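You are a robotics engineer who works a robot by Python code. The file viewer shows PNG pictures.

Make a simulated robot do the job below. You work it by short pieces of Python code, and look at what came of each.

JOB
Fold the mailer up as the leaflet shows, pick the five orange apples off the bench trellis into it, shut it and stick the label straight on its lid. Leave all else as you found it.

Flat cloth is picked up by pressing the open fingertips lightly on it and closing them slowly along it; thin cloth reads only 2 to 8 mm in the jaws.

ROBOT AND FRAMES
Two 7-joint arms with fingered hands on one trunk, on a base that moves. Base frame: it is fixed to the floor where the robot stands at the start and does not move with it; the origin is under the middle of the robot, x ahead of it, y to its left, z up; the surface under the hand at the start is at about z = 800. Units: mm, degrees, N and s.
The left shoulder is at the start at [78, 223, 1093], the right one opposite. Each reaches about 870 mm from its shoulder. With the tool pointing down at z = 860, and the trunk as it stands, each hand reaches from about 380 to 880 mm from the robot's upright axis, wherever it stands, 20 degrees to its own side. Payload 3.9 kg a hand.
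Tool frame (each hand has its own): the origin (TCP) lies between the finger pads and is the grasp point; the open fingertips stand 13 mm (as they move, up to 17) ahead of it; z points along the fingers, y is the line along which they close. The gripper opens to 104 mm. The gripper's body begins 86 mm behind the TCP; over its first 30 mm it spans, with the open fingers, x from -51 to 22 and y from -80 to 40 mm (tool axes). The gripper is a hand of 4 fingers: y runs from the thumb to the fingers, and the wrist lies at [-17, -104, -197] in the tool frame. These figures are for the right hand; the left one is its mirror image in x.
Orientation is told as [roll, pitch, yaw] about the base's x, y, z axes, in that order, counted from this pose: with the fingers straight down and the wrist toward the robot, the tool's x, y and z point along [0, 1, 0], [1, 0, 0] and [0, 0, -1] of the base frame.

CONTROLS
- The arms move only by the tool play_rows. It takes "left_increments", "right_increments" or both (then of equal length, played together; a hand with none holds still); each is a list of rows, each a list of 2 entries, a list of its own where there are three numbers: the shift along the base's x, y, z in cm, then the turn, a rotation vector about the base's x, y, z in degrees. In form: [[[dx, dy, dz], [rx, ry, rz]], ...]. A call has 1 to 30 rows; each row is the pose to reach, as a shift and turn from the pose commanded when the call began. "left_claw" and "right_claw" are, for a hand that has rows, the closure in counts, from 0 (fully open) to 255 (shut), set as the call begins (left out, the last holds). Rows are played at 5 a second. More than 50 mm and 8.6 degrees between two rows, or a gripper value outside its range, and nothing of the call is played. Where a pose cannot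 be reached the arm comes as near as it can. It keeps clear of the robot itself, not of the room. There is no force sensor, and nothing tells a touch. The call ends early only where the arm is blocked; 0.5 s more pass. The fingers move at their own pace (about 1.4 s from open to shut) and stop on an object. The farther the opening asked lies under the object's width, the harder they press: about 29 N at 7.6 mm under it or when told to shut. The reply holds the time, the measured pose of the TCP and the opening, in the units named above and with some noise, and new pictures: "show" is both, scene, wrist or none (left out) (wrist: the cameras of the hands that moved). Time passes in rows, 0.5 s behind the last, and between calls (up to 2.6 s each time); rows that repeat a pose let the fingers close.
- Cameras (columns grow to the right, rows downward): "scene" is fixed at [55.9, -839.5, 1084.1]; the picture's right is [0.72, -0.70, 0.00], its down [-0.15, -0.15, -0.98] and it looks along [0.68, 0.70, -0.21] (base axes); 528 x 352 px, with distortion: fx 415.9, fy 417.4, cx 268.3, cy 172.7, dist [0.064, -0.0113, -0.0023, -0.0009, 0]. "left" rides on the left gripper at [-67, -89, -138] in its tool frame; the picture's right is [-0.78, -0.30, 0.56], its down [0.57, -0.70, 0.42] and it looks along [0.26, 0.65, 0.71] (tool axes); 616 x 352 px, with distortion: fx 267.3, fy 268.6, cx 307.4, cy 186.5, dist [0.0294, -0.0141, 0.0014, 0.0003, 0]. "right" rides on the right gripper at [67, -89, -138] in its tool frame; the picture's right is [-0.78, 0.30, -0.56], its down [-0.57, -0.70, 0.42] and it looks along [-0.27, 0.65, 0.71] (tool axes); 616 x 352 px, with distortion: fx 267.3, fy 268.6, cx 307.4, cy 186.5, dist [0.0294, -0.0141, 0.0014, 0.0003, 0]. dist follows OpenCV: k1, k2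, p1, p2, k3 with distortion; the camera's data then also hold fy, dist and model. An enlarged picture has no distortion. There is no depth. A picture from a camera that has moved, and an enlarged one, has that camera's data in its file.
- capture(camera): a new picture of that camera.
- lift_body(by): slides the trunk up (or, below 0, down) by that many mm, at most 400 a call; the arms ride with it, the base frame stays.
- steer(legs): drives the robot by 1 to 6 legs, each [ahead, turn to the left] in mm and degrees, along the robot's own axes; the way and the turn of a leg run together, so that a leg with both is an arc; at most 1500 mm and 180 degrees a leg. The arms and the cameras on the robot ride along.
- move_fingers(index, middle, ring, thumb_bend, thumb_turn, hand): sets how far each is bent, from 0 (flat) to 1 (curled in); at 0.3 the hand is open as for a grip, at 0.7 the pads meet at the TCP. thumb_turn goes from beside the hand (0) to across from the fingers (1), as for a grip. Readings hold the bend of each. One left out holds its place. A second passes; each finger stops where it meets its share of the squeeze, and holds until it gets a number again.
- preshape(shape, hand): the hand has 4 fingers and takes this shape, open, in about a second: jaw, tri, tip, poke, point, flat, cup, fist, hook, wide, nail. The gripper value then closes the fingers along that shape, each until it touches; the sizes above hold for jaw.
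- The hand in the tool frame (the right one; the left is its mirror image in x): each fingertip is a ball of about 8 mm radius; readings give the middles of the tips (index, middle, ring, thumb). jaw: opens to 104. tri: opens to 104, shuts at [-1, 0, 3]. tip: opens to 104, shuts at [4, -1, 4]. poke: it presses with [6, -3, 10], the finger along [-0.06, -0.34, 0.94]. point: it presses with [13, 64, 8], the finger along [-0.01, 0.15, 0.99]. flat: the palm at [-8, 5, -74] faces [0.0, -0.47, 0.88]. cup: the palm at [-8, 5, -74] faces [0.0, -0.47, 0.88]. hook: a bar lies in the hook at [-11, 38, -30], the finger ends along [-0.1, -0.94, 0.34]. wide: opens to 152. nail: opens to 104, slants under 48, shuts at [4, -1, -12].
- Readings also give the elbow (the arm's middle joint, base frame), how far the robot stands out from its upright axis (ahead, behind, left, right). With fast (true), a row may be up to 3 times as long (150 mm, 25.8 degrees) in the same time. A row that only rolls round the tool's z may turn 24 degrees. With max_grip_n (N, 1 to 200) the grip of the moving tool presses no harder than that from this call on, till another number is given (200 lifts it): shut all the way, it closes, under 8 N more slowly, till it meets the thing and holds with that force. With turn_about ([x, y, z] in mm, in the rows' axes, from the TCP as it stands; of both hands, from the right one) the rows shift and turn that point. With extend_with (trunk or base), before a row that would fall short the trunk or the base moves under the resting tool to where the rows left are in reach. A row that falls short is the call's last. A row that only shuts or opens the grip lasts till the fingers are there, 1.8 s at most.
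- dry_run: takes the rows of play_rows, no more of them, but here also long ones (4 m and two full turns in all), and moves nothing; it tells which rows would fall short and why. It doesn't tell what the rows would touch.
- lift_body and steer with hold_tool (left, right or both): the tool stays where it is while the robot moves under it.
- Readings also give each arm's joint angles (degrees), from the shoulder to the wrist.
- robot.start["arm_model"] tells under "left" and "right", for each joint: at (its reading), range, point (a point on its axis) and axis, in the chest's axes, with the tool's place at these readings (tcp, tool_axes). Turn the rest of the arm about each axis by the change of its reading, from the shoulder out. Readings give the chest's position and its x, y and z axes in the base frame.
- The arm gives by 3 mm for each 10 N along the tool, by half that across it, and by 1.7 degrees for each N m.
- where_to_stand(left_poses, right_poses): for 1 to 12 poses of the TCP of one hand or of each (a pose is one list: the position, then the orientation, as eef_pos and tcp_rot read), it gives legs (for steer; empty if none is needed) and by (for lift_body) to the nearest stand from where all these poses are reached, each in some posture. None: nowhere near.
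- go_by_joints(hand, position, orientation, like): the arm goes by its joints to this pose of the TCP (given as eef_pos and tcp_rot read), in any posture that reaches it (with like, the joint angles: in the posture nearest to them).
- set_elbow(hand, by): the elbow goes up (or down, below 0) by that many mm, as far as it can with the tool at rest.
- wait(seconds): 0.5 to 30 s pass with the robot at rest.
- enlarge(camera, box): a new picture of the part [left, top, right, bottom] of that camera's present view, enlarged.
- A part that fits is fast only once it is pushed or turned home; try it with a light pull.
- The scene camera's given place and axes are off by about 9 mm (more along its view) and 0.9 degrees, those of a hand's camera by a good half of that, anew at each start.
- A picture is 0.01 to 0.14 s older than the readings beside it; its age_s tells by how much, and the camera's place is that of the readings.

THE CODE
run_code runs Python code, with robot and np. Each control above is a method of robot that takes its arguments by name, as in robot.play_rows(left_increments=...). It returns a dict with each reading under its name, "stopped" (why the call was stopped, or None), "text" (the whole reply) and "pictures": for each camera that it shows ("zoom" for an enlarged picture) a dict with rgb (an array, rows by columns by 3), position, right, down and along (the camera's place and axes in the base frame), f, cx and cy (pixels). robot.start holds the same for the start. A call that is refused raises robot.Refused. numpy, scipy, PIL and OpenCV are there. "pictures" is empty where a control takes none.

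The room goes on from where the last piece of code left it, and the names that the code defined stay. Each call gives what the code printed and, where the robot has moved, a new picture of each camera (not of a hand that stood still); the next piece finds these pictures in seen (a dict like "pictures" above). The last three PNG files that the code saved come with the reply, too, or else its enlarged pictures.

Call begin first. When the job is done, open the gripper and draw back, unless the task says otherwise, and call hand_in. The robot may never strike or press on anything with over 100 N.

Request:
begin()

```text
The code runs in /workdir/runs/start0.
t: 0.0
left_eef_pos: [490.9, 304.3, 1003.8]
left_tcp_rot: [0.0, 0.0, 0.0]
left_finger_gap: 103.7
left_shape: jaw
left_bend: [0.3, 0.3, 0.3, 0.3, 0.98]
left_fingertips: [[-12.1, 59.6, 2.3], [11.6, 60.3, 3.5], [34.5, 60.1, -0.3], [-0.2, -59.5, 0.8]]
left_joint angles: [22.9, 41.3, 8.8, 135.1, 44.1, -115.0, 29.8]
left_elbow: [206.5, 404.7, 906.3]
right_eef_pos: [499.2, -140.0, 928.2]
right_tcp_rot: [0.1, 0.0, 0.1]
right_finger_gap: 103.5
right_shape: jaw
right_bend: [0.3, 0.3, 0.3, 0.3, 0.98]
right_fingertips: [[12.2, 58.3, 3.2], [-11.4, 59.6, 4.1], [-35.0, 58.9, -0.7], [0.1, -59.9, 1.1]]
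right_joint angles: [22.3, -7.5, -14.1, 128.3, -15.0, -114.7, 11.4]
right_elbow: [201.8, -168.3, 836.0]
trunk travel left (down, up): [-544.0, 396.0]
robot x, y, heading: [1.3, 0.3, 0.0]
stands out: [575.0, 235.0, 485.0, 290.0]
chest position: [0.5, 0.0, 1090.5]
chest axes: [[1.0, 0.0, -0.0001], [0.0, 1.0, -0.0001], [0.0001, 0.0001, 1.0]]
at 0 s; pictures: scene, right, left
```

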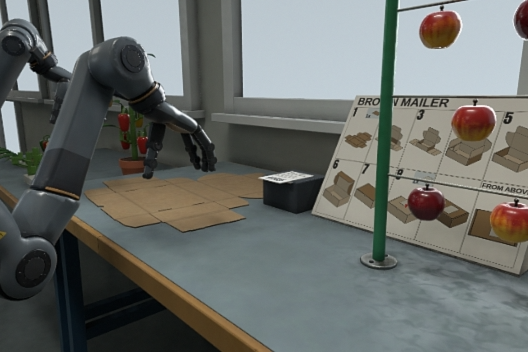

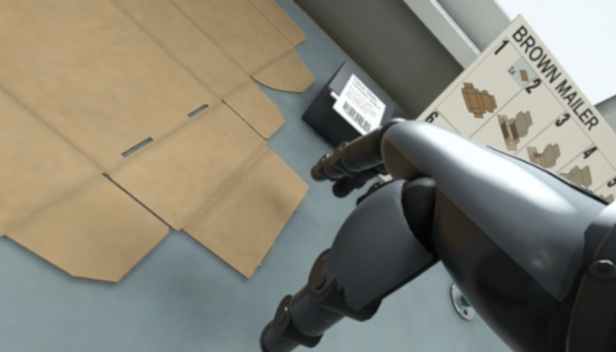

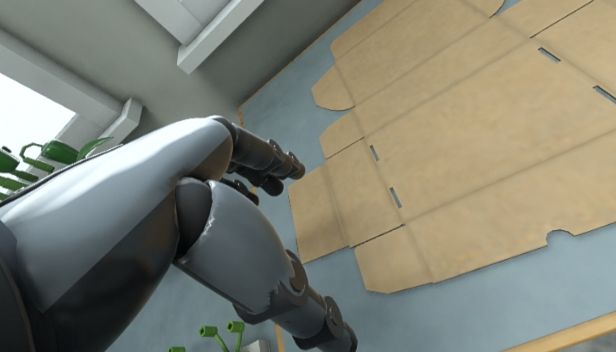

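```python
print(robot.start.keys())
print(robot.start['arm_model'])
r=robot.enlarge(camera='scene',box=[300,85,528,280])
print(r['text'])
from PIL import Image
for k,v in r['pictures'].items():
    print(k,v['rgb'].shape,{a:b for a,b in v.items() if a!='rgb'})
```

```text
dict_keys(['stopped', 'text', 't', 'left_eef_pos', 'left_tcp_rot', 'left_finger_gap', 'left_shape', 'left_bend', 'left_fingertips', 'left_joint angles', 'left_elbow', 'right_eef_pos', 'right_tcp_rot', 'right_finger_gap', 'right_shape', 'right_bend', 'right_fingertips', 'right_joint angles', 'right_elbow', 'trunk travel left (down, up)', 'robot x, y, heading', 'stands out', 'chest position', 'chest axes', 'pictures', 'arm_model'])
{'left': {'at': [22.93, 41.32, 8.84, 135.05, 44.12, -115.0, 29.77], 'range': [[-66.0, 170.0], [-23.0, 147.0], [-147.0, 147.0], [2.0, 144.0], [-164.0, 164.0], [-115.0, 115.0], [-172.0, 172.0]], 'point': [[69.8, 153.4, 0.1], [77.8, 222.5, 1.7], [108.7, 277.9, -57.5], [207.1, 407.3, -181.7], [274.0, 371.8, -97.8], [385.0, 320.9, 108.5], [418.2, 320.9, 64.6]], 'axis': [[0.0, -0.9553, -0.2956], [0.9209, -0.1152, 0.3724], [-0.3557, -0.639, 0.682], [0.299, -0.7692, -0.5647], [-0.3738, 0.4501, -0.811], [-0.3965, -0.868, -0.299], [-0.6019, -0.0001, 0.7986]], 'slides': [False, False, False, False, False, False, False], 'tcp': [489.5, 304.1, -88.0], 'tool_axes': [[0.0, 1.0, 0.0001], [1.0, 0.0, 0.0001], [0.0001, 0.0001, -1.0]]}, 'right': {'at': [22.34, -7.52, -14.08, 128.34, -15.04, -114.75, 11.38], 'range': [[-66.0, 170.0], [-23.0, 147.0], [-147.0, 147.0], [2.0, 144.0], [-164.0, 164.0], [-115.0, 115.0], [-172.0, 172.0]], 'point': [[69.8, -153.6, 0.1], [77.7, -222.7, 1.5], [107.6, -209.6, -78.8], [203.1, -168.7, -255.1], [277.1, -139.2, -174.8], [393.2, -158.0, 34.1], [426.3, -158.0, -9.8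]], 'axis': [[0.0, -0.9554, 0.2954], [-0.9249, -0.1123, -0.3633], [0.3455, 0.1511, -0.9262], [0.3791, -0.9253, -0.0095], [0.459, 0.1791, 0.8702], [0.1576, -0.9804, 0.1187], [0.6019, 0.0001, -0.7986]], 'slides': [False, False, False, False, False, False, False], 'tcp': [497.7, -141.2, -162.4], 'tool_axes': [[0.0, 1.0, 0.0001], [1.0, 0.0, 0.0001], [0.0001, 0.0001, -1.0]]}}
1.83 times; it has an f, cx and cy of its own
zoom (354, 528, 3) {'position': array([  55.9, -839.5, 1084.1]), 'right': array([ 0.7169, -0.6972,  0.    ]), 'down': array([-0.1492, -0.1534, -0.9768]), 'along': array([ 0.6811,  0.7003, -0.214 ]), 'f': 760.8, 'cx': 39.4, 'cy': 158.9, 'age_s': 0.121}
at 0 s; pictures: 002_zoom.png
```

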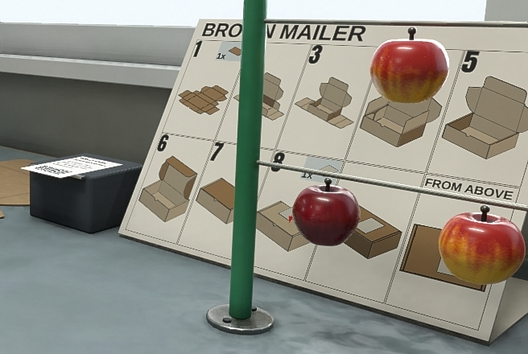

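```python
import os
def save(p,name,scale=1):
    im=Image.fromarray(p['rgb'] if isinstance(p,dict) else p)
    if scale!=1: im=im.resize((int(im.width*scale),int(im.height*scale)),Image.LANCZOS)
    im.save(name)
def zoom(cam,box,name=None,scale=1):
    r=robot.enlarge(camera=cam,box=box)
    p=r['pictures']['zoom']
    if name: save(p,name,scale)
    return p
a=zoom('scene',[335,95,445,170],'a.png',2)
b=zoom('scene',[420,105,528,180],'b.png',2)
c=zoom('scene',[315,155,425,230],'c.png',2)
```

```text
at 0 s; pictures: a.png, b.png, c.png
```

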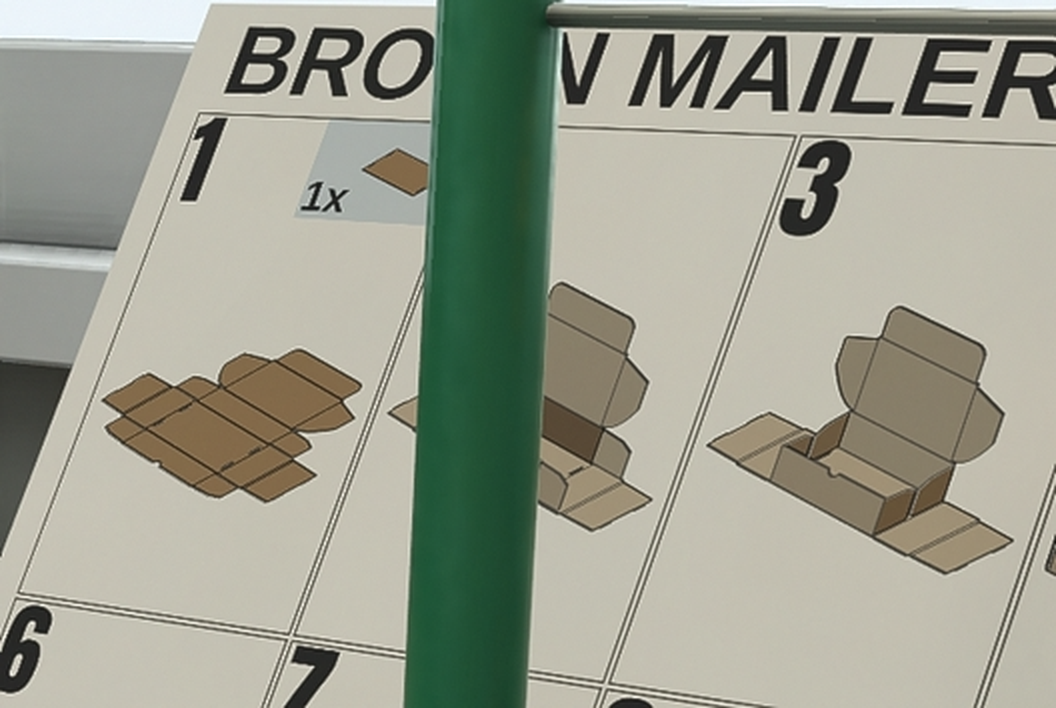

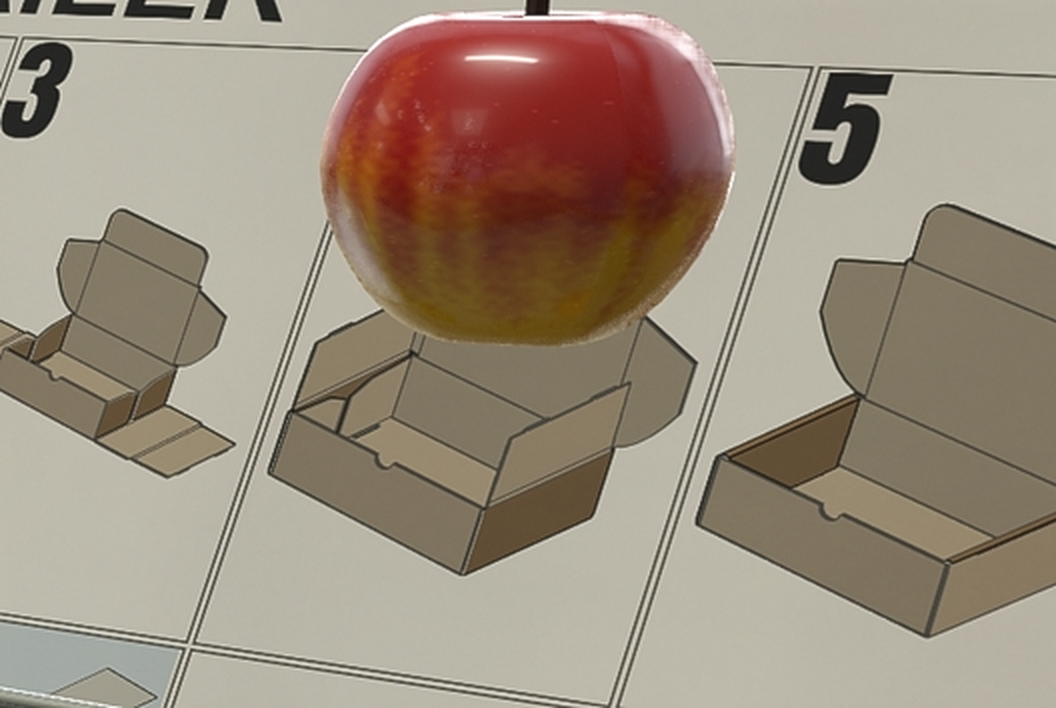

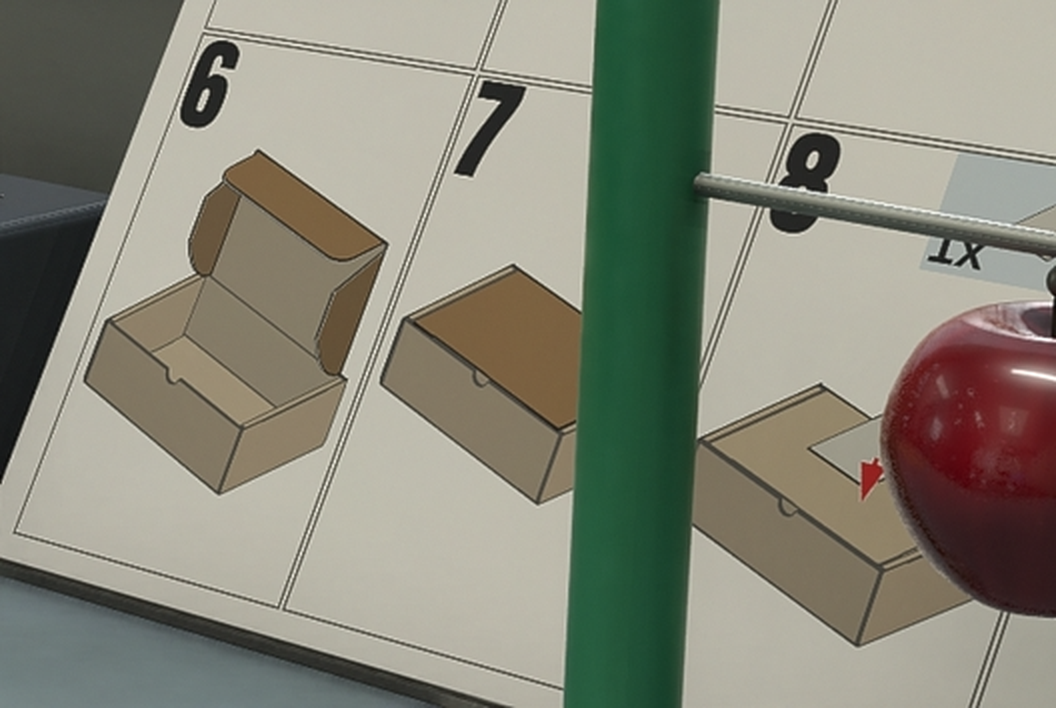

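```python
a=zoom('scene',[418,170,528,275],'a.png',2)
b=zoom('scene',[70,150,270,250],'b.png',2)
c=zoom('scene',[245,160,335,220],'c.png',2)
```

```text
at 0 s; pictures: a.png, b.png, c.png
```

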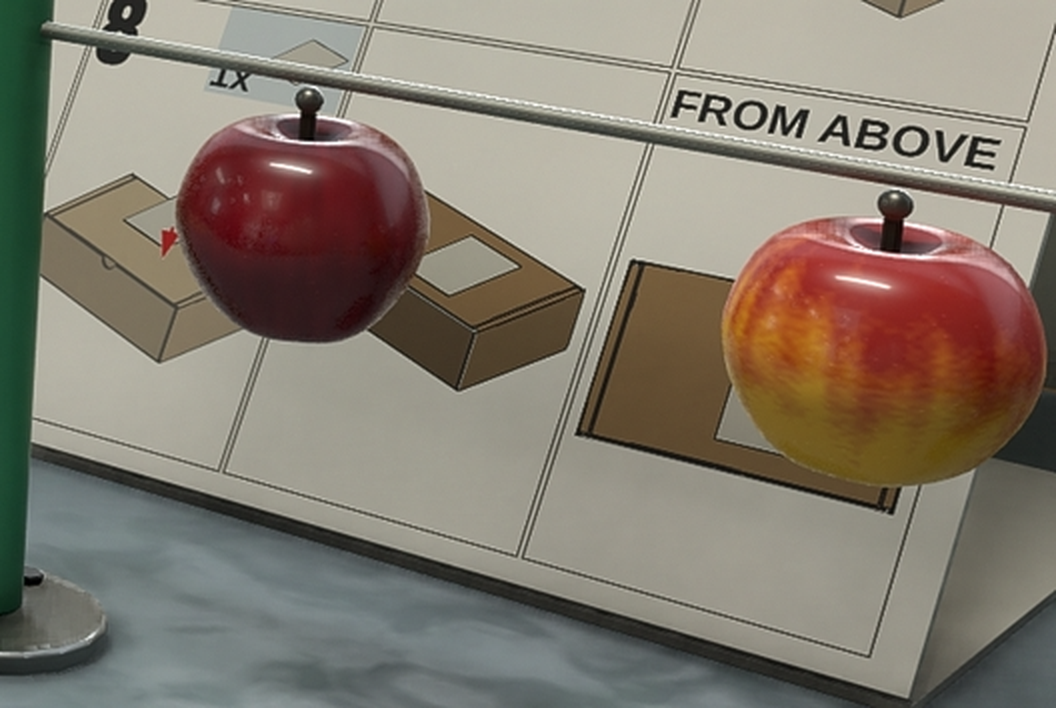

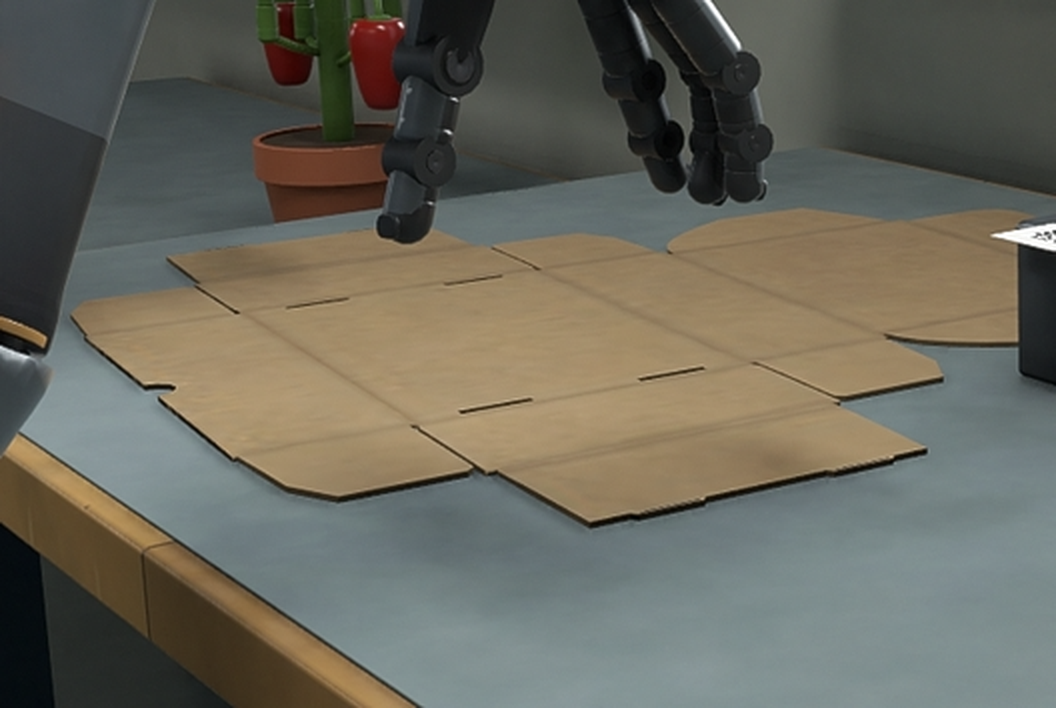

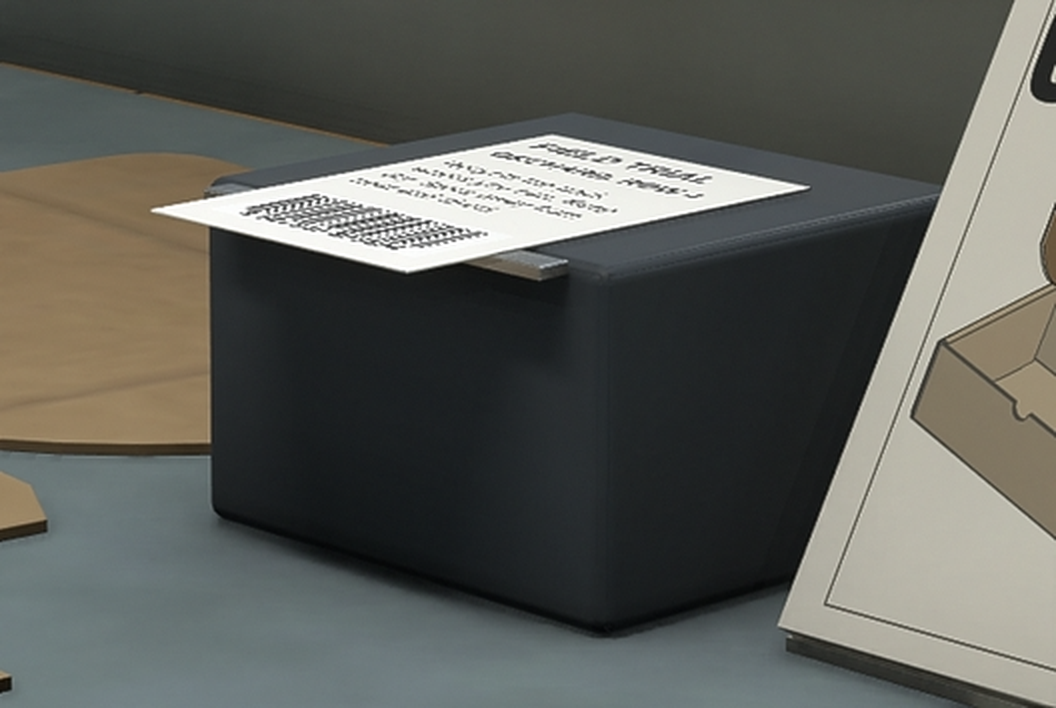

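```python
import cv2, numpy as np
from scipy.spatial.transform import Rotation as Rot
np.set_printoptions(precision=1,suppress=True,linewidth=150)
def Kof(p):
    return np.array([[p['f'],0,p['cx']],[0,p.get('fy',p['f']),p['cy']],[0,0,1.]])
def Dof(p):
    return np.array(p.get('dist',[0,0,0,0,0]),float)
def Rof(p):
    R=np.array([p['right'],p['down'],p['along']],float)
    u,s,vt=np.linalg.svd(R); return u@vt
def ray(p,u,v):
    n=cv2.undistortPoints(np.array([[[u,v]]],float),Kof(p),Dof(p))[0,0]
    d=Rof(p).T@np.array([n[0],n[1],1.]); return np.array(p['position'],float),d/np.linalg.norm(d)
def onz(p,u,v,z):
    o,d=ray(p,u,v); return o+d*(z-o[2])/d[2]
def onplane(p,u,v,pt,n):
    o,d=ray(p,u,v); return o+d*((np.array(pt)-o)@n)/(d@n)
def proj(p,P):
    P=np.atleast_2d(np.array(P,float))
    c=(P-np.array(p['position']))@Rof(p).T
    x=c[:,0]/c[:,2];y=c[:,1]/c[:,2]
    k1,k2,p1,p2,k3=Dof(p); r2=x*x+y*y
    f=1+k1*r2+k2*r2*r2+k3*r2**3
    xd=x*f+2*p1*x*y+p2*(r2+2*x*x); yd=y*f+p1*(r2+2*y*y)+2*p2*x*y
    K=Kof(p)
    uv=np.stack([K[0,0]*xd+K[0,2],K[1,1]*yd+K[1,2]],1)
    uv[(c[:,2]<=0)|(r2>3.0)]=-1e4
    return uv
def tri(obs):
    A=np.zeros((3,3));b=np.zeros(3)
    for p,u,v in obs:
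        o,d=ray(p,u,v);M=np.eye(3)-np.outer(d,d);A+=M;b+=M@o
    X=np.linalg.solve(A,b)
    res=[np.linalg.norm(np.cross(X-ray(p,u,v)[0],ray(p,u,v)[1])) for p,u,v in obs]
    return X,res
def ortho(p,z,xr,yr,s=1.5,grid=50,name=None):
    # picture: up=+x, left=+y
    H=int((xr[1]-xr[0])*s);W=int((yr[1]-yr[0])*s)
    vv,uu=np.mgrid[0:H,0:W]
    P=np.stack([xr[1]-vv/s,yr[1]-uu/s,np.full(vv.shape,z,float)],-1).reshape(-1,3)
    uv=proj(p,P).reshape(H,W,2).astype(np.float32)
    im=cv2.remap(np.ascontiguousarray(p['rgb']),uv[...,0],uv[...,1],cv2.INTER_CUBIC)
    if grid:
        ov=im.copy()
        for x in range(int(np.ceil(xr[0]/grid))*grid,int(xr[1])+1,grid):
            v=int(round((xr[1]-x)*s));cv2.line(ov,(0,v),(W,v),(0,255,255),1)
            cv2.putText(im,str(x),(2,v-2),0,0.4,(255,255,0),1);cv2.putText(ov,str(x),(2,v-2),0,0.4,(255,255,0),1)
        for y in range(int(np.ceil(yr[0]/grid))*grid,int(yr[1])+1,grid):
            u=int(round((yr[1]-y)*s));cv2.line(ov,(u,0),(u,H),(0,255,255),1)
            cv2.putText(im,str(y),(u+2,12),0,0.4,(255,255,0),1);cv2.putText(ov,str(y),(u+2,12),0,0.4,(255,255,0),1)
        im=cv2.addWeighted(im,0.7,ov,0.3,0)
    if name: Image.fromarray(im).save(name)
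    return im
S0=robot.start['pictures']
for k in S0: print(k,{a:b for a,b in S0[k].items() if a!='rgb'})
ortho(S0['left'],802,(300,1000),(-250,550),1.3,name='a.png')
ortho(S0['right'],802,(300,1000),(-250,550),1.3,name='b.png')
ortho(S0['scene'],802,(300,1000),(-750,550),0.8,name='c.png');
```

```text
scene {'position': array([  55.9, -839.5, 1084.1]), 'right': array([ 0.7, -0.7,  0. ]), 'down': array([-0.1, -0.2, -1. ]), 'along': array([ 0.7,  0.7, -0.2]), 'f': 415.9, 'cx': 268.3, 'cy': 172.7, 'fy': 417.4, 'dist': array([ 0.1, -0. , -0. , -0. ,  0. ]), 'model': 'radial', 'age_s': 0.121}
right {'position': array([ 409.1,  -73.4, 1065.9]), 'right': array([ 0.3, -0.8,  0.6]), 'down': array([-0.7, -0.6, -0.4]), 'along': array([ 0.6, -0.3, -0.7]), 'f': 267.3, 'cx': 307.4, 'cy': 186.5, 'fy': 268.6, 'dist': array([ 0., -0.,  0.,  0.,  0.]), 'model': 'radial', 'age_s': 0.108}
left {'position': array([ 400.3,  236. , 1139.9]), 'right': array([-0.3, -0.8, -0.6]), 'down': array([-0.7,  0.6, -0.4]), 'along': array([ 0.6,  0.3, -0.7]), 'f': 267.3, 'cx': 307.4, 'cy': 186.5, 'fy': 268.6, 'dist': array([ 0., -0.,  0.,  0.,  0.]), 'model': 'radial', 'age_s': 0.11}
at 0 s; pictures: a.png, b.png, c.png
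```

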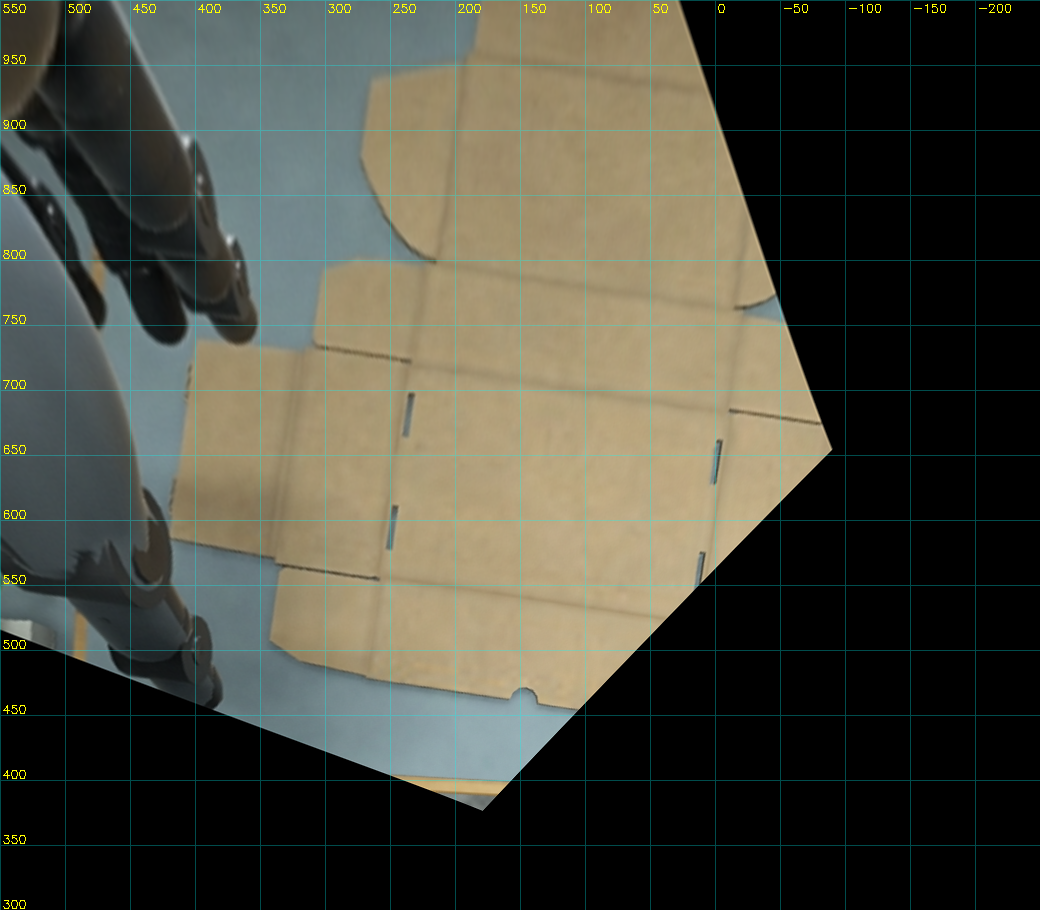

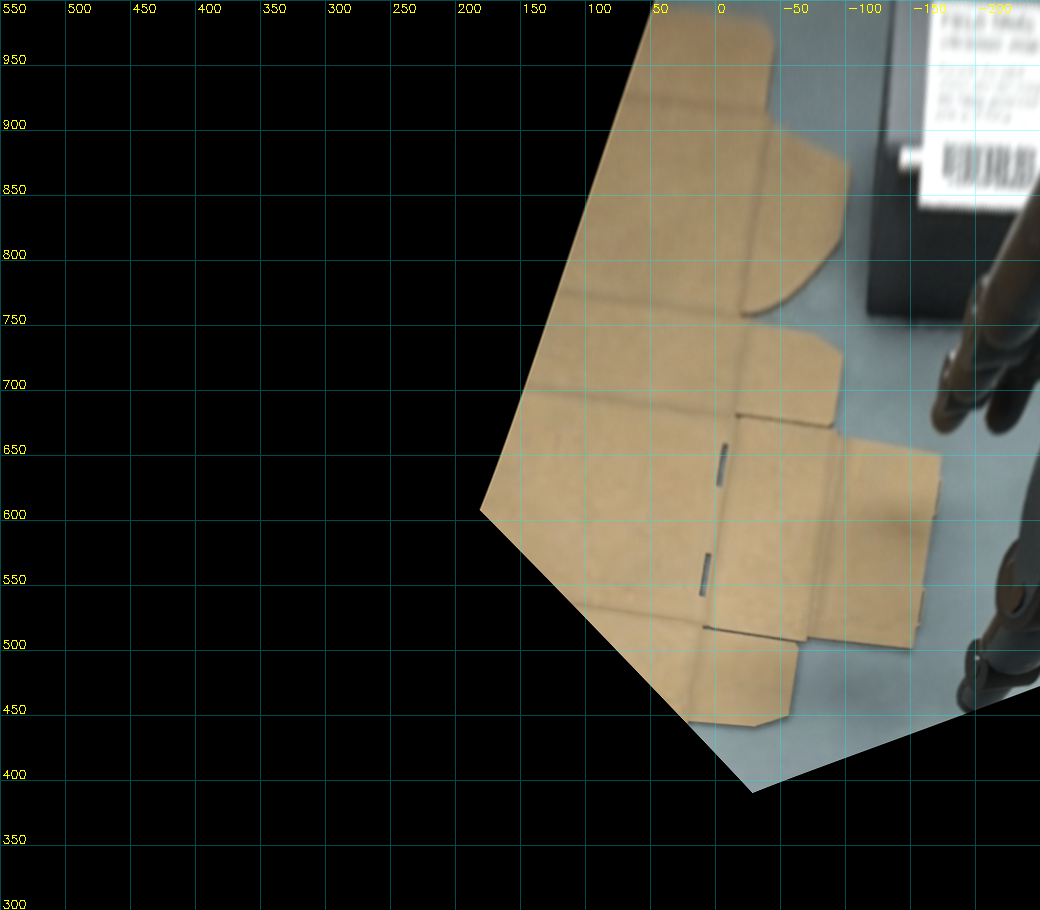

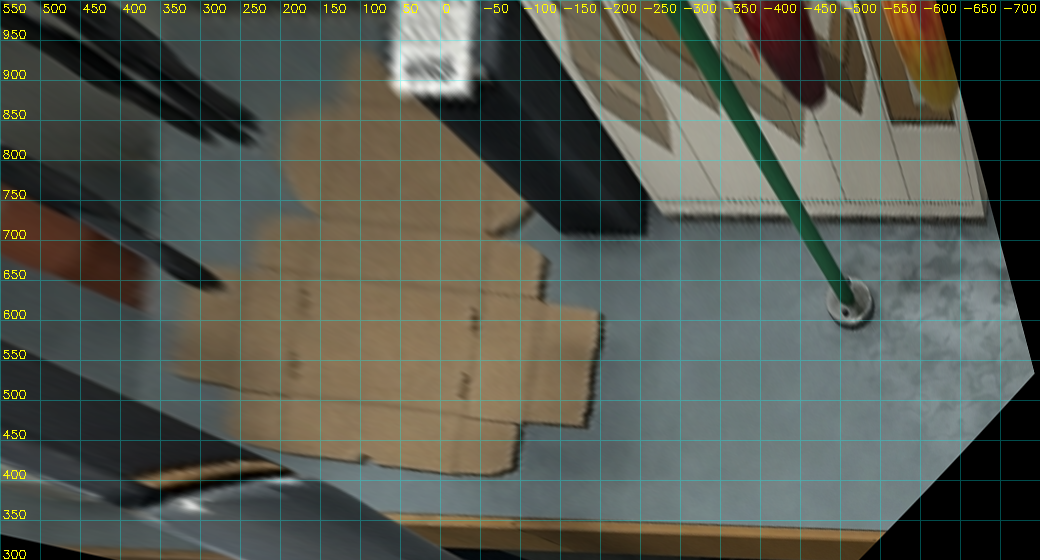

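```python
import time
R0=np.array([[0,1,0],[1,0,0],[0,0,-1.]]).T
def rpy2R(r): return Rot.from_euler('xyz',r,degrees=True).as_matrix()@R0
def R2rpy(R): return Rot.from_matrix(R@R0.T).as_euler('xyz',degrees=True)
def Rx(a): return Rot.from_euler('x',a,degrees=True).as_matrix()
def Ry(a): return Rot.from_euler('y',a,degrees=True).as_matrix()
def Rz(a): return Rot.from_euler('z',a,degrees=True).as_matrix()
def Rax(ax,a):
    ax=np.array(ax,float);return Rot.from_rotvec(ax/np.linalg.norm(ax)*np.radians(a)).as_matrix()
ST={'r':robot.start}
CMD={}
def meas(h,r=None):
    r=r or ST['r']; return np.array(r[h+'_eef_pos'],float),rpy2R(r[h+'_tcp_rot'])
def sync(h=None):
    for k in ([h] if h else ['left','right']): CMD[k]=meas(k)
sync()
def upd(r):
    ST['r']=r; return r
def tips(h,r=None):
    r=r or ST['r'];p,R=meas(h,r); return p+np.array(r[h+'_fingertips'])@R.T
def status(hs=('left','right')):
    r=ST['r']
    for h in hs:
        p,R=meas(h); e=p-CMD[h][0]; ea=np.degrees(Rot.from_matrix(R@CMD[h][1].T).as_rotvec())
        print(h,'pos',p,'rot',np.array(r[h+'_tcp_rot']),'err',e,ea,'gap',r.get(h+'_finger_gap'),r.get(h+'_shape'),'q',np.round(r[h+'_joint angles']).astype(int))
    print('t',r['t'],'chest',r['chest position'],'base',r['robot x, y, heading'],'stopped',r['stopped'])
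def interp(a,b,t):
    rv=Rot.from_matrix(b[1]@a[1].T).as_rotvec()
    return a[0]+(b[0]-a[0])*t, Rot.from_rotvec(rv*t).as_matrix()@a[1]
def nsteps(a,b,step,ang):
    d=np.linalg.norm(b[0]-a[0]);th=np.degrees(Rot.from_matrix(b[1]@a[1].T).magnitude())
    return max(1,int(np.ceil(max(d/step,th/ang)-1e-6)))
def P(p,R):
    R=np.array(R,float)
    return (np.array(p,float), rpy2R(R) if R.shape==(3,) else R)
def rows_of(h,poses):
    p0,Rr=CMD[h]
    return [[list(map(float,(p-p0)/10)),list(map(float,np.degrees(Rot.from_matrix(R@Rr.T).as_rotvec())))] for p,R in poses]
def dense(L,Rr,step,ang):
    W={h:w for h,w in (('left',L),('right',Rr)) if w is not None}
    W={h:([w] if isinstance(w,tuple) else list(w)) for h,w in W.items()}
    n=max(len(w) for w in W.values())
    for h in W: W[h]+= [W[h][-1]]*(n-len(W[h]))
    cur={h:CMD[h] for h in W};out={h:[] for h in W}
    for i in range(n):
        k=max(nsteps(cur[h],W[h][i],step,ang) for h in W)
        for h in W:
            out[h]+=[interp(cur[h],W[h][i],(j+1)/k) for j in range(k)];cur[h]=W[h][i]
    return out
def go(L=None,R=None,step=35,ang=7,lc=None,rc=None,quiet=False,**kw):
    out=dense(L,R,step,ang)
    N=len(next(iter(out.values())))
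    for s in range(0,N,30):
        a={h+'_increments':rows_of(h,out[h][s:s+30]) for h in out}
        if s==0:
            if lc is not None:a['left_claw']=int(lc)
            if rc is not None:a['right_claw']=int(rc)
        r=upd(robot.play_rows(**a,**kw))
        for h in out: CMD[h]=out[h][s:s+30][-1]
        bad=r['stopped'] is not None
        if bad:
            print('STOPPED',r['stopped']); print(r['text'][:600])
            status(tuple(out))
            for h in out: sync(h)
            return False
    if not quiet: status(tuple(out))
    return True
def dry(L=None,R=None):
    a={}
    for h,w in (('left',L),('right',R)):
        if w is not None: a[h+'_increments']=rows_of(h,[w] if isinstance(w,tuple) else w)
    r=robot.dry_run(**a); return r['text']
a=zoom('right',[150,130,330,290],'a.png',1.6)
b=zoom('left',[280,130,460,300],'b.png',1.6)
c=zoom('scene',[110,195,198,235],'c.png',2)
```

```text
at 0 s; pictures: a.png, b.png, c.png
```

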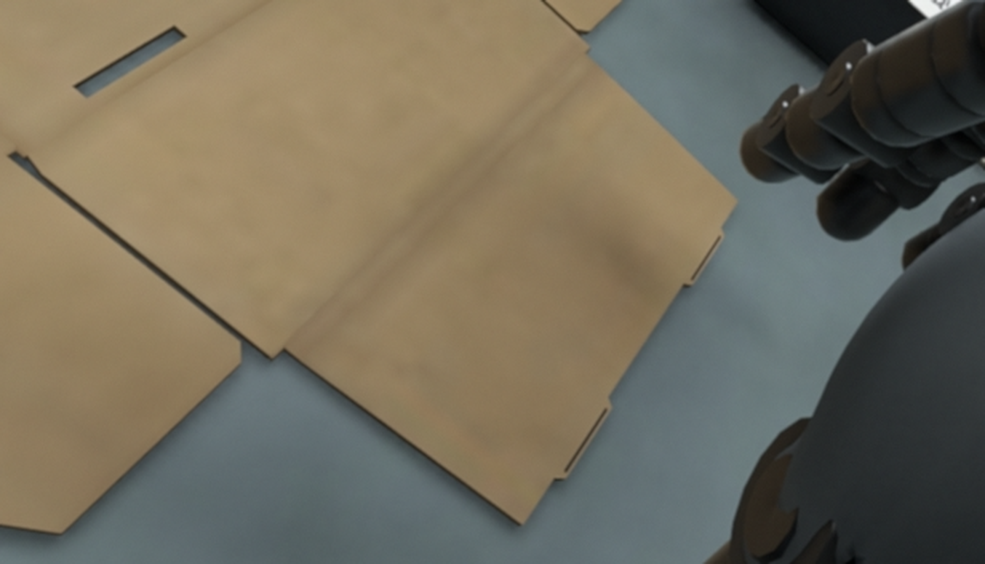

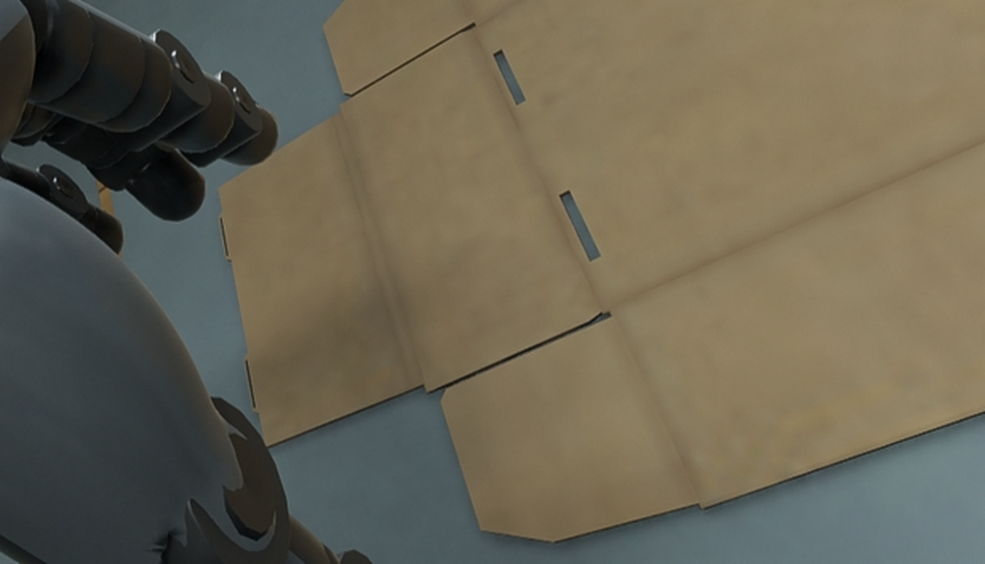

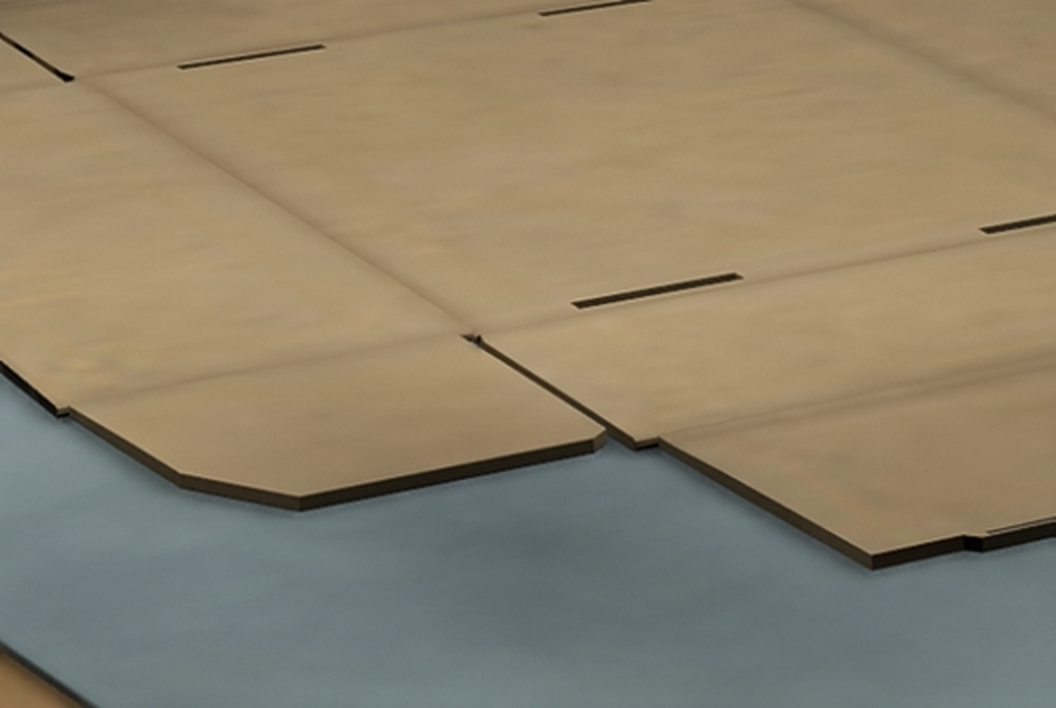

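```python
go(L=P([520,300,1100],[0,0,0]),R=P([400,-330,1080],[0,-40,-55]))
```

```text
left pos [ 518.3  297.5 1099.8] rot [0.  0.1 0. ] err [-1.7 -2.5 -0.2] [0.  0.1 0. ] gap 103.7 jaw q [  41   61    3  124   64 -112   40]
right pos [ 400.1 -329.2 1080. ] rot [ -0.2 -40.  -55.1] err [0.1 0.8 0. ] [-0.1  0.1 -0.2] gap 103.7 jaw q [  21    5  -15  144  -67 -107   21]
t 2.5 chest [0.6, -0.5, 1090.6] base [1.3, 0.3, 0.0] stopped None
at 2 s; pictures: scene, right, left
```

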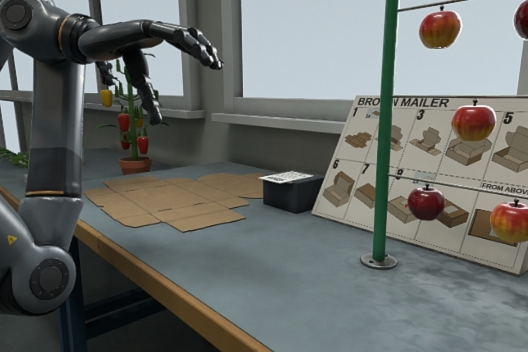

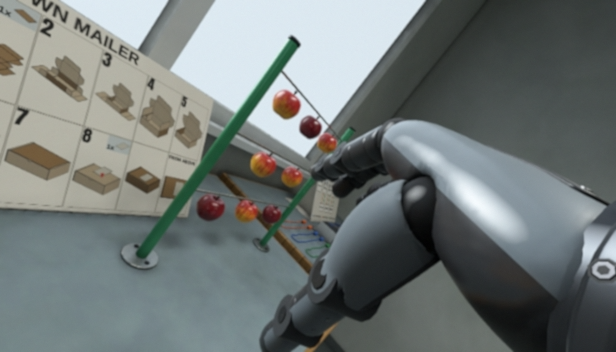

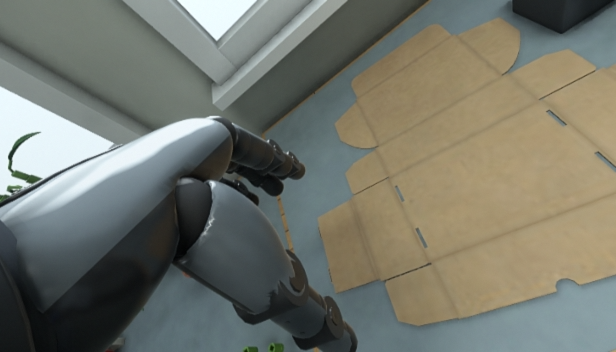

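```python
V1=dict(seen)
a=zoom('right',[0,10,130,130],'a.png',1.8)
b=zoom('right',[60,110,200,215],'b.png',1.8)
c=zoom('right',[170,60,370,260],'c.png',1.8)
```

```text
at 2 s; pictures: a.png, b.png, c.png
```

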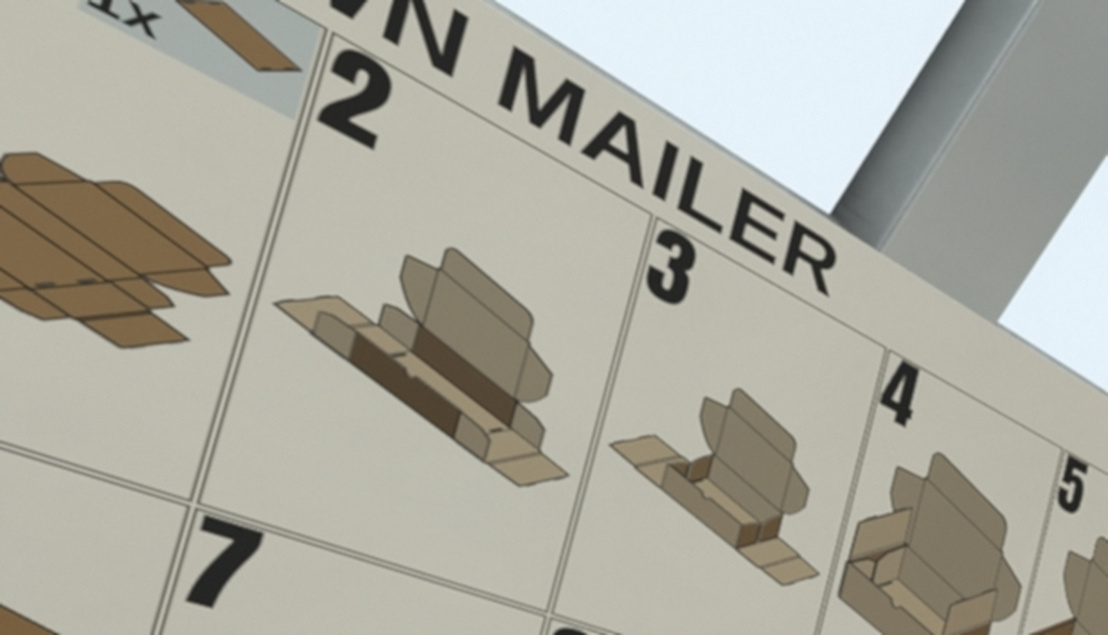

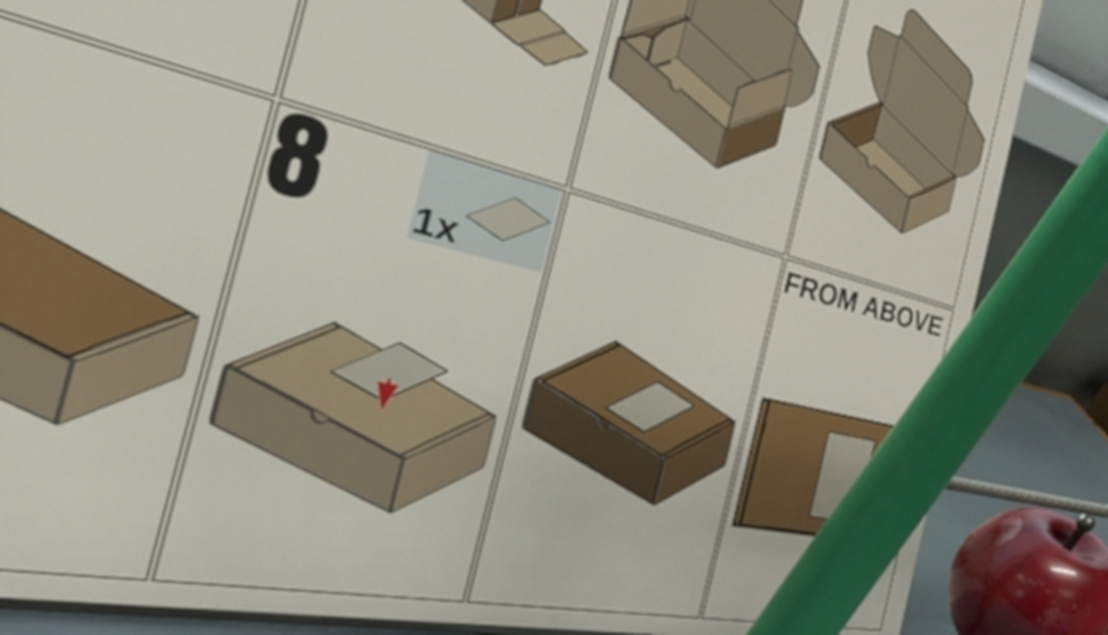

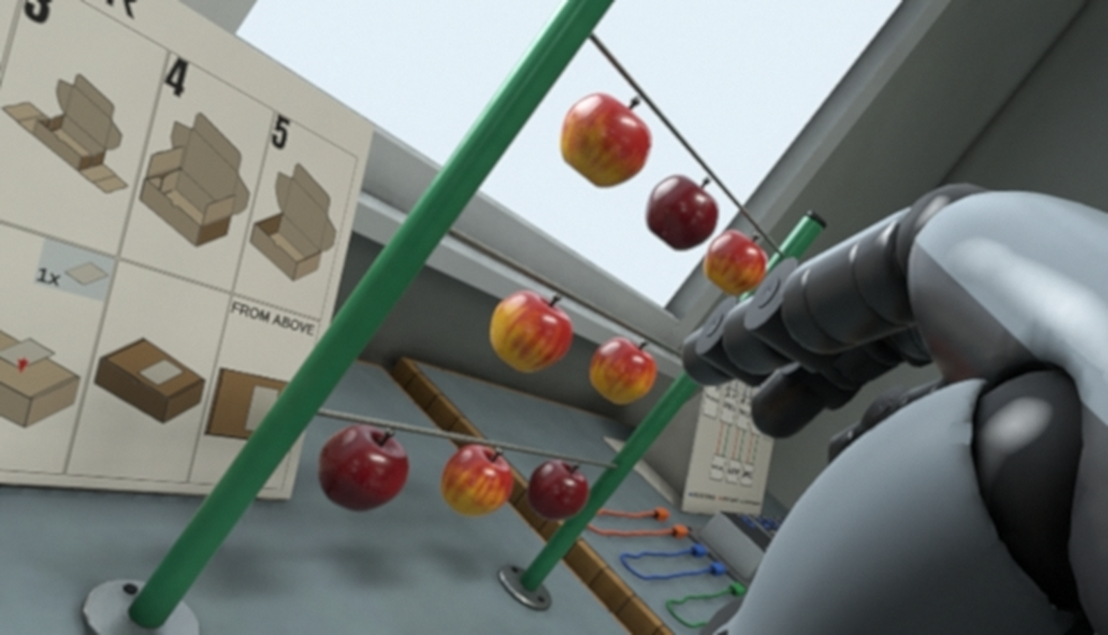

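```python
VIEWS=[]
def cap(cam):
    r=upd(robot.capture(camera=cam)) if False else robot.capture(camera=cam)
    p=dict(r['pictures'][cam]); p['cam']=cam; return p
r=robot.capture(camera='left'); print(r['text'][:300], list(r.keys()))
for Lp,Rp in [(P([540,300,1080],[0,0,-15]),P([520,-80,1080],[0,0,15])),
              (P([560,330,1030],[0,10,-45]),P([540,-110,1030],[0,10,45])),
              (P([600,250,1080],[0,20,0]),P([580,-60,1080],[0,20,0]))]:
    print(dry(L=Lp,R=Rp)[:400])
```

```text
taken ['stopped', 'text', 'taken', 'pictures']
right hand would fall short: row 1 (row 1: the arm would meet the robot's body; short by 163.0 mm and 48.0 degrees; another posture of the arm reaches the last pose; with extend_with the robot looks for a place from which the rows are in reach)
left fingertips at the last pose, as now bent (base frame): [[593.0, 273.0, 1076.0], [600.0, 295.0, 1075.0], [606.0, 318.0, 1079.0], [481.0, 315.0, 1078.0]
right hand would fall short: row 1 (row 1: the arm would meet the robot's body; short by 156.0 mm and 64.0 degrees; another posture of the arm reaches the last pose; with extend_with the robot looks for a place from which the rows are in reach)
left fingertips at the last pose, as now bent (base frame): [[591.0, 281.0, 1016.0], [608.0, 296.0, 1015.0], [625.0, 313.0, 1019.0], [517.0, 372.0, 1039.0]
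right hand would fall short: row 1 (row 1: the arm would meet the robot's body; short by 223.0 mm and 55.0 degrees; another posture of the arm reaches the last pose; with extend_with the robot looks for a place from which the rows are in reach)
left fingertips at the last pose, as now bent (base frame): [[653.0, 238.0, 1056.0], [654.0, 261.0, 1055.0], [655.0, 285.0, 1059.0], [542.0, 250.0, 1099.0]
at 2 s; pictures: scene
```

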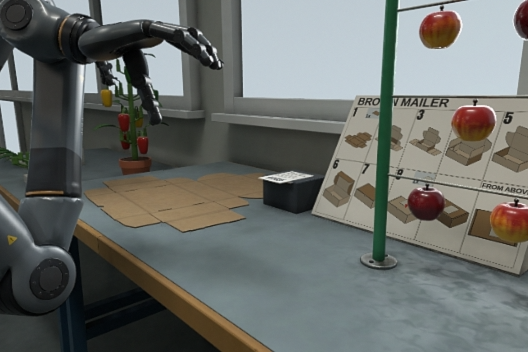

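```python
from scipy.optimize import least_squares
AM=robot.start['arm_model']
def fk(h,q,chest=None,full=False):
    m=AM[h];R=np.eye(3);t=np.zeros(3);pts=[]
    for i in range(7):
        pt=np.array(m['point'][i]);ax=np.array(m['axis'][i])
        pts.append(R@pt+t)
        Ri=Rax(ax,q[i]-m['at'][i]);ti=pt-Ri@pt
        t=R@ti+t;R=R@Ri
    p=R@np.array(m['tcp'])+t;Rt=R@np.array(m['tool_axes']).T
    if chest is None: chest=(np.array(ST['r']['chest position']),np.array(ST['r']['chest axes']).T)
    c,C=chest
    if full: return C@p+c,C@Rt,np.array(pts)@C.T+c
    return C@p+c,C@Rt
def ik(h,pose,q0,chest=None,w=0.02):
    rg=np.array(AM[h]['range']);q0=np.clip(np.array(q0,float),rg[:,0]+1.1,rg[:,1]-1.1)
    def f(q):
        p,R=fk(h,q,chest)
        return np.r_[p-pose[0],5*np.degrees(Rot.from_matrix(R@pose[1].T).as_rotvec()),w*(q-q0)]
    s=least_squares(f,q0,bounds=(rg[:,0]+1,rg[:,1]-1))
    e=f(s.x);return s.x,np.linalg.norm(e[:3]),np.linalg.norm(e[3:6])/5
for h in ['left','right']:
    print(fk(h,ST['r'][h+'_joint angles'],full=True)[0],meas(h)[0])
for cz in [1090,1200,1300,1400]:
    ch=(np.array([0,0,cz]),np.eye(3))
    for ps in [P([450,0,815],[0,0,0]),P([620,100,815],[0,0,0]),P([750,0,815],[0,0,0]),P([620,-100,815],[0,0,90]),P([620,0,900],[0,0,90]),P([780,50,900],[0,0,0])]:
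        q,e,ea=ik('right',ps,robot.start['right_joint angles'],ch)
        print(cz,ps[0],R2rpy(ps[1]),q.round(),round(e),round(ea),fk('right',q,ch,True)[2][3])
```

```text
[ 519.6  297.5 1099.7] [ 518.3  297.5 1099.8]
[ 401.  -329.8 1079.6] [ 400.1 -329.2 1080. ]
1090 [450.   0. 815.] [0. 0. 0.] [  5.  -6. -44. 120. -27. -98.  34.] 0 0 [ 113.3 -170.2  807.3]
1090 [620. 100. 815.] [0. 0. 0.] [ 39. -19. -26.  73. -19. -84.  41.] 0 0 [247.1 -97.5 889.4]
1090 [750.   0. 815.] [0. 0. 0.] [ 58.  -6. -14.  49.  -4. -70.  33.] 0 0 [ 324.7 -136.7  953.9]
1090 [ 620. -100.  815.] [ 0.  0. 90.] [  45.    2.    5.   76.   42. -108.  -65.] 0 0 [ 302.4 -202.8  904.4]
1090 [620.   0. 900.] [ 0.  0. 90.] [  55.   -5.    2.   75.   40. -109.  -53.] 0 0 [ 324.4 -154.7  944.6]
1090 [780.  50. 900.] [0. 0. 0.] [ 84.  -5. -30.  22.  20. -64.  40.] 0 0 [ 353.1  -99.4 1069.6]
1200 [450.   0. 815.] [0. 0. 0.] [ -5.  -2. -45. 110. -29. -80.  40.] 0 0 [  66.9 -193.8  910.9]
1200 [620. 100. 815.] [0. 0. 0.] [ 33. -17. -29.  62. -22. -69.  47.] 0 0 [ 229.2 -107.9  980.7]
1200 [750.   0. 815.] [0. 0. 0.] [ 58.  -7. -22.  30.  -2. -52.  40.] 0 0 [ 321.4 -131.6 1061.5]
1200 [ 620. -100.  815.] [ 0.  0. 90.] [ 40.   2.   2.  65.  41. -95. -75.] 0 0 [ 286.  -207.1  997. ]
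1200 [620.   0. 900.] [ 0.  0. 90.] [ 47.  -5.  -2.  70.  38. -98. -61.] 0 0 [ 299.5 -162.3 1019.2]
1200 [780.  50. 900.] [0. 0. 0.] [  86.   -2. -102.   21.   82.  -45.   54.] 3 0 [ 352.9 -107.1 1159.9]
1300 [450.   0. 815.] [0. 0. 0.] [ -8.  -1. -43.  95. -32. -63.  46.] 0 0 [  51.1 -196.3 1011.2]
1300 [620. 100. 815.] [0. 0. 0.] [ 36. -17. -32.  42. -23. -53.  58.] 0 0 [ 236.7 -106.6 1086.5]
1300 [750.   0. 815.] [0. 0. 0.] [  71.   -4. -133.   21.   87.  -25.   72.] 18 2 [ 331.5 -132.1 1178.1]
1300 [ 620. -100.  815.] [ 0.  0. 90.] [ 44.   3.   1.  42.  43. -80. -86.] 0 0 [ 300.1 -205.2 1111.6]
1300 [620.   0. 900.] [ 0.  0. 90.] [ 44.  -5.  -4.  57.  38. -86. -70.] 0 0 [ 291.4 -165.  1109.7]
1300 [780.  50. 900.] [0. 0. 0.] [  79.   -5. -122.   21.   88.  -33.   64.] 24 2 [ 341.7 -111.2 1217.5]
1400 [450.   0. 815.] [0. 0. 0.] [ -6.  -3. -40.  75. -38. -47.  57.] 0 0 [  63.9 -187.8 1111.6]
1400 [620. 100. 815.] [0. 0. 0.] [  60.  -16. -146.   19.   68.  -28.  102.] 14 1 [ 275.7  -95.8 1226.3]
1400 [750.   0. 815.] [0. 0. 0.] [  63.   -4. -146.   19.   73.  -16.   94.] 66 4 [ 310.1 -145.7 1238.3]
1400 [ 620. -100.  815.] [ 0.  0. 90.] [ 51.  10. -44.  21.  90. -56. -95.] 24 3 [ 320.7 -212.2 1236.3]
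1400 [620.   0. 900.] [ 0.  0. 90.] [ 56.  -1. -22.  23.  63. -64. -83.] 0 0 [ 327.4 -162.7 1256.1]
1400 [780.  50. 900.] [0. 0. 0.] [  72.   -7. -143.   21.   88.  -22.   82.] 59 5 [ 326.1 -118.8 1277.7]
at 2 s; pictures: none, as the robot has not moved
```

```python
def lift(by,**kw):
    r=upd(robot.lift_body(by=by,**kw)); sync(); status()
def gbj(h,pose,like=None):
    kw={} if like is None else {'like':[float(x) for x in like]}
    r=upd(robot.go_by_joints(hand=h,position=[float(x) for x in pose[0]],orientation=[float(x) for x in R2rpy(pose[1])],**kw))
    CMD[h]=pose; status((h,))
    if r['stopped']: print(r['text'][:500]); sync(h)
lift(110)
go(R=P([500,-300,1100],[0,-10,-10]))
print(dry(R=P([520,-80,1080],[0,0,15]))[:300])
```

```text
left pos [ 519.   299.  1209.9] rot [0. 0. 0.] err [0. 0. 0.] [0. 0. 0.] gap 103.7 jaw q [  41   61    3  124   65 -112   40]
right pos [ 400.6 -329.7 1187.8] rot [ -0.2 -39.9 -54.9] err [0. 0. 0.] [0. 0. 0.] gap 103.7 jaw q [  21    5  -15  144  -67 -107   21]
t 4.4 chest [1.3, 0.1, 1200.7] base [1.3, 0.3, 0.0] stopped None
right pos [ 422.7 -322.8 1169.5] rot [ -2.7 -33.2 -43.3] err [-77.3 -22.8  69.5] [-12.9 -19.9 -33.8] gap 103.7 jaw q [  21   -9  -10  144  -61 -100   10]
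t 5.3 chest [-0.8, -0.9, 1200.3] base [1.3, 0.3, 0.0] stopped None
right hand would fall short: row 1 (row 1: the arm would meet the robot's body; short by 40.0 mm and 5.0 degrees; another posture of the arm reaches the last pose; with extend_with the robot looks for a place from which the rows are in reach)
right fingertips at the last pose, as now bent (base fram
at 5 s; pictures: scene, right, left
```

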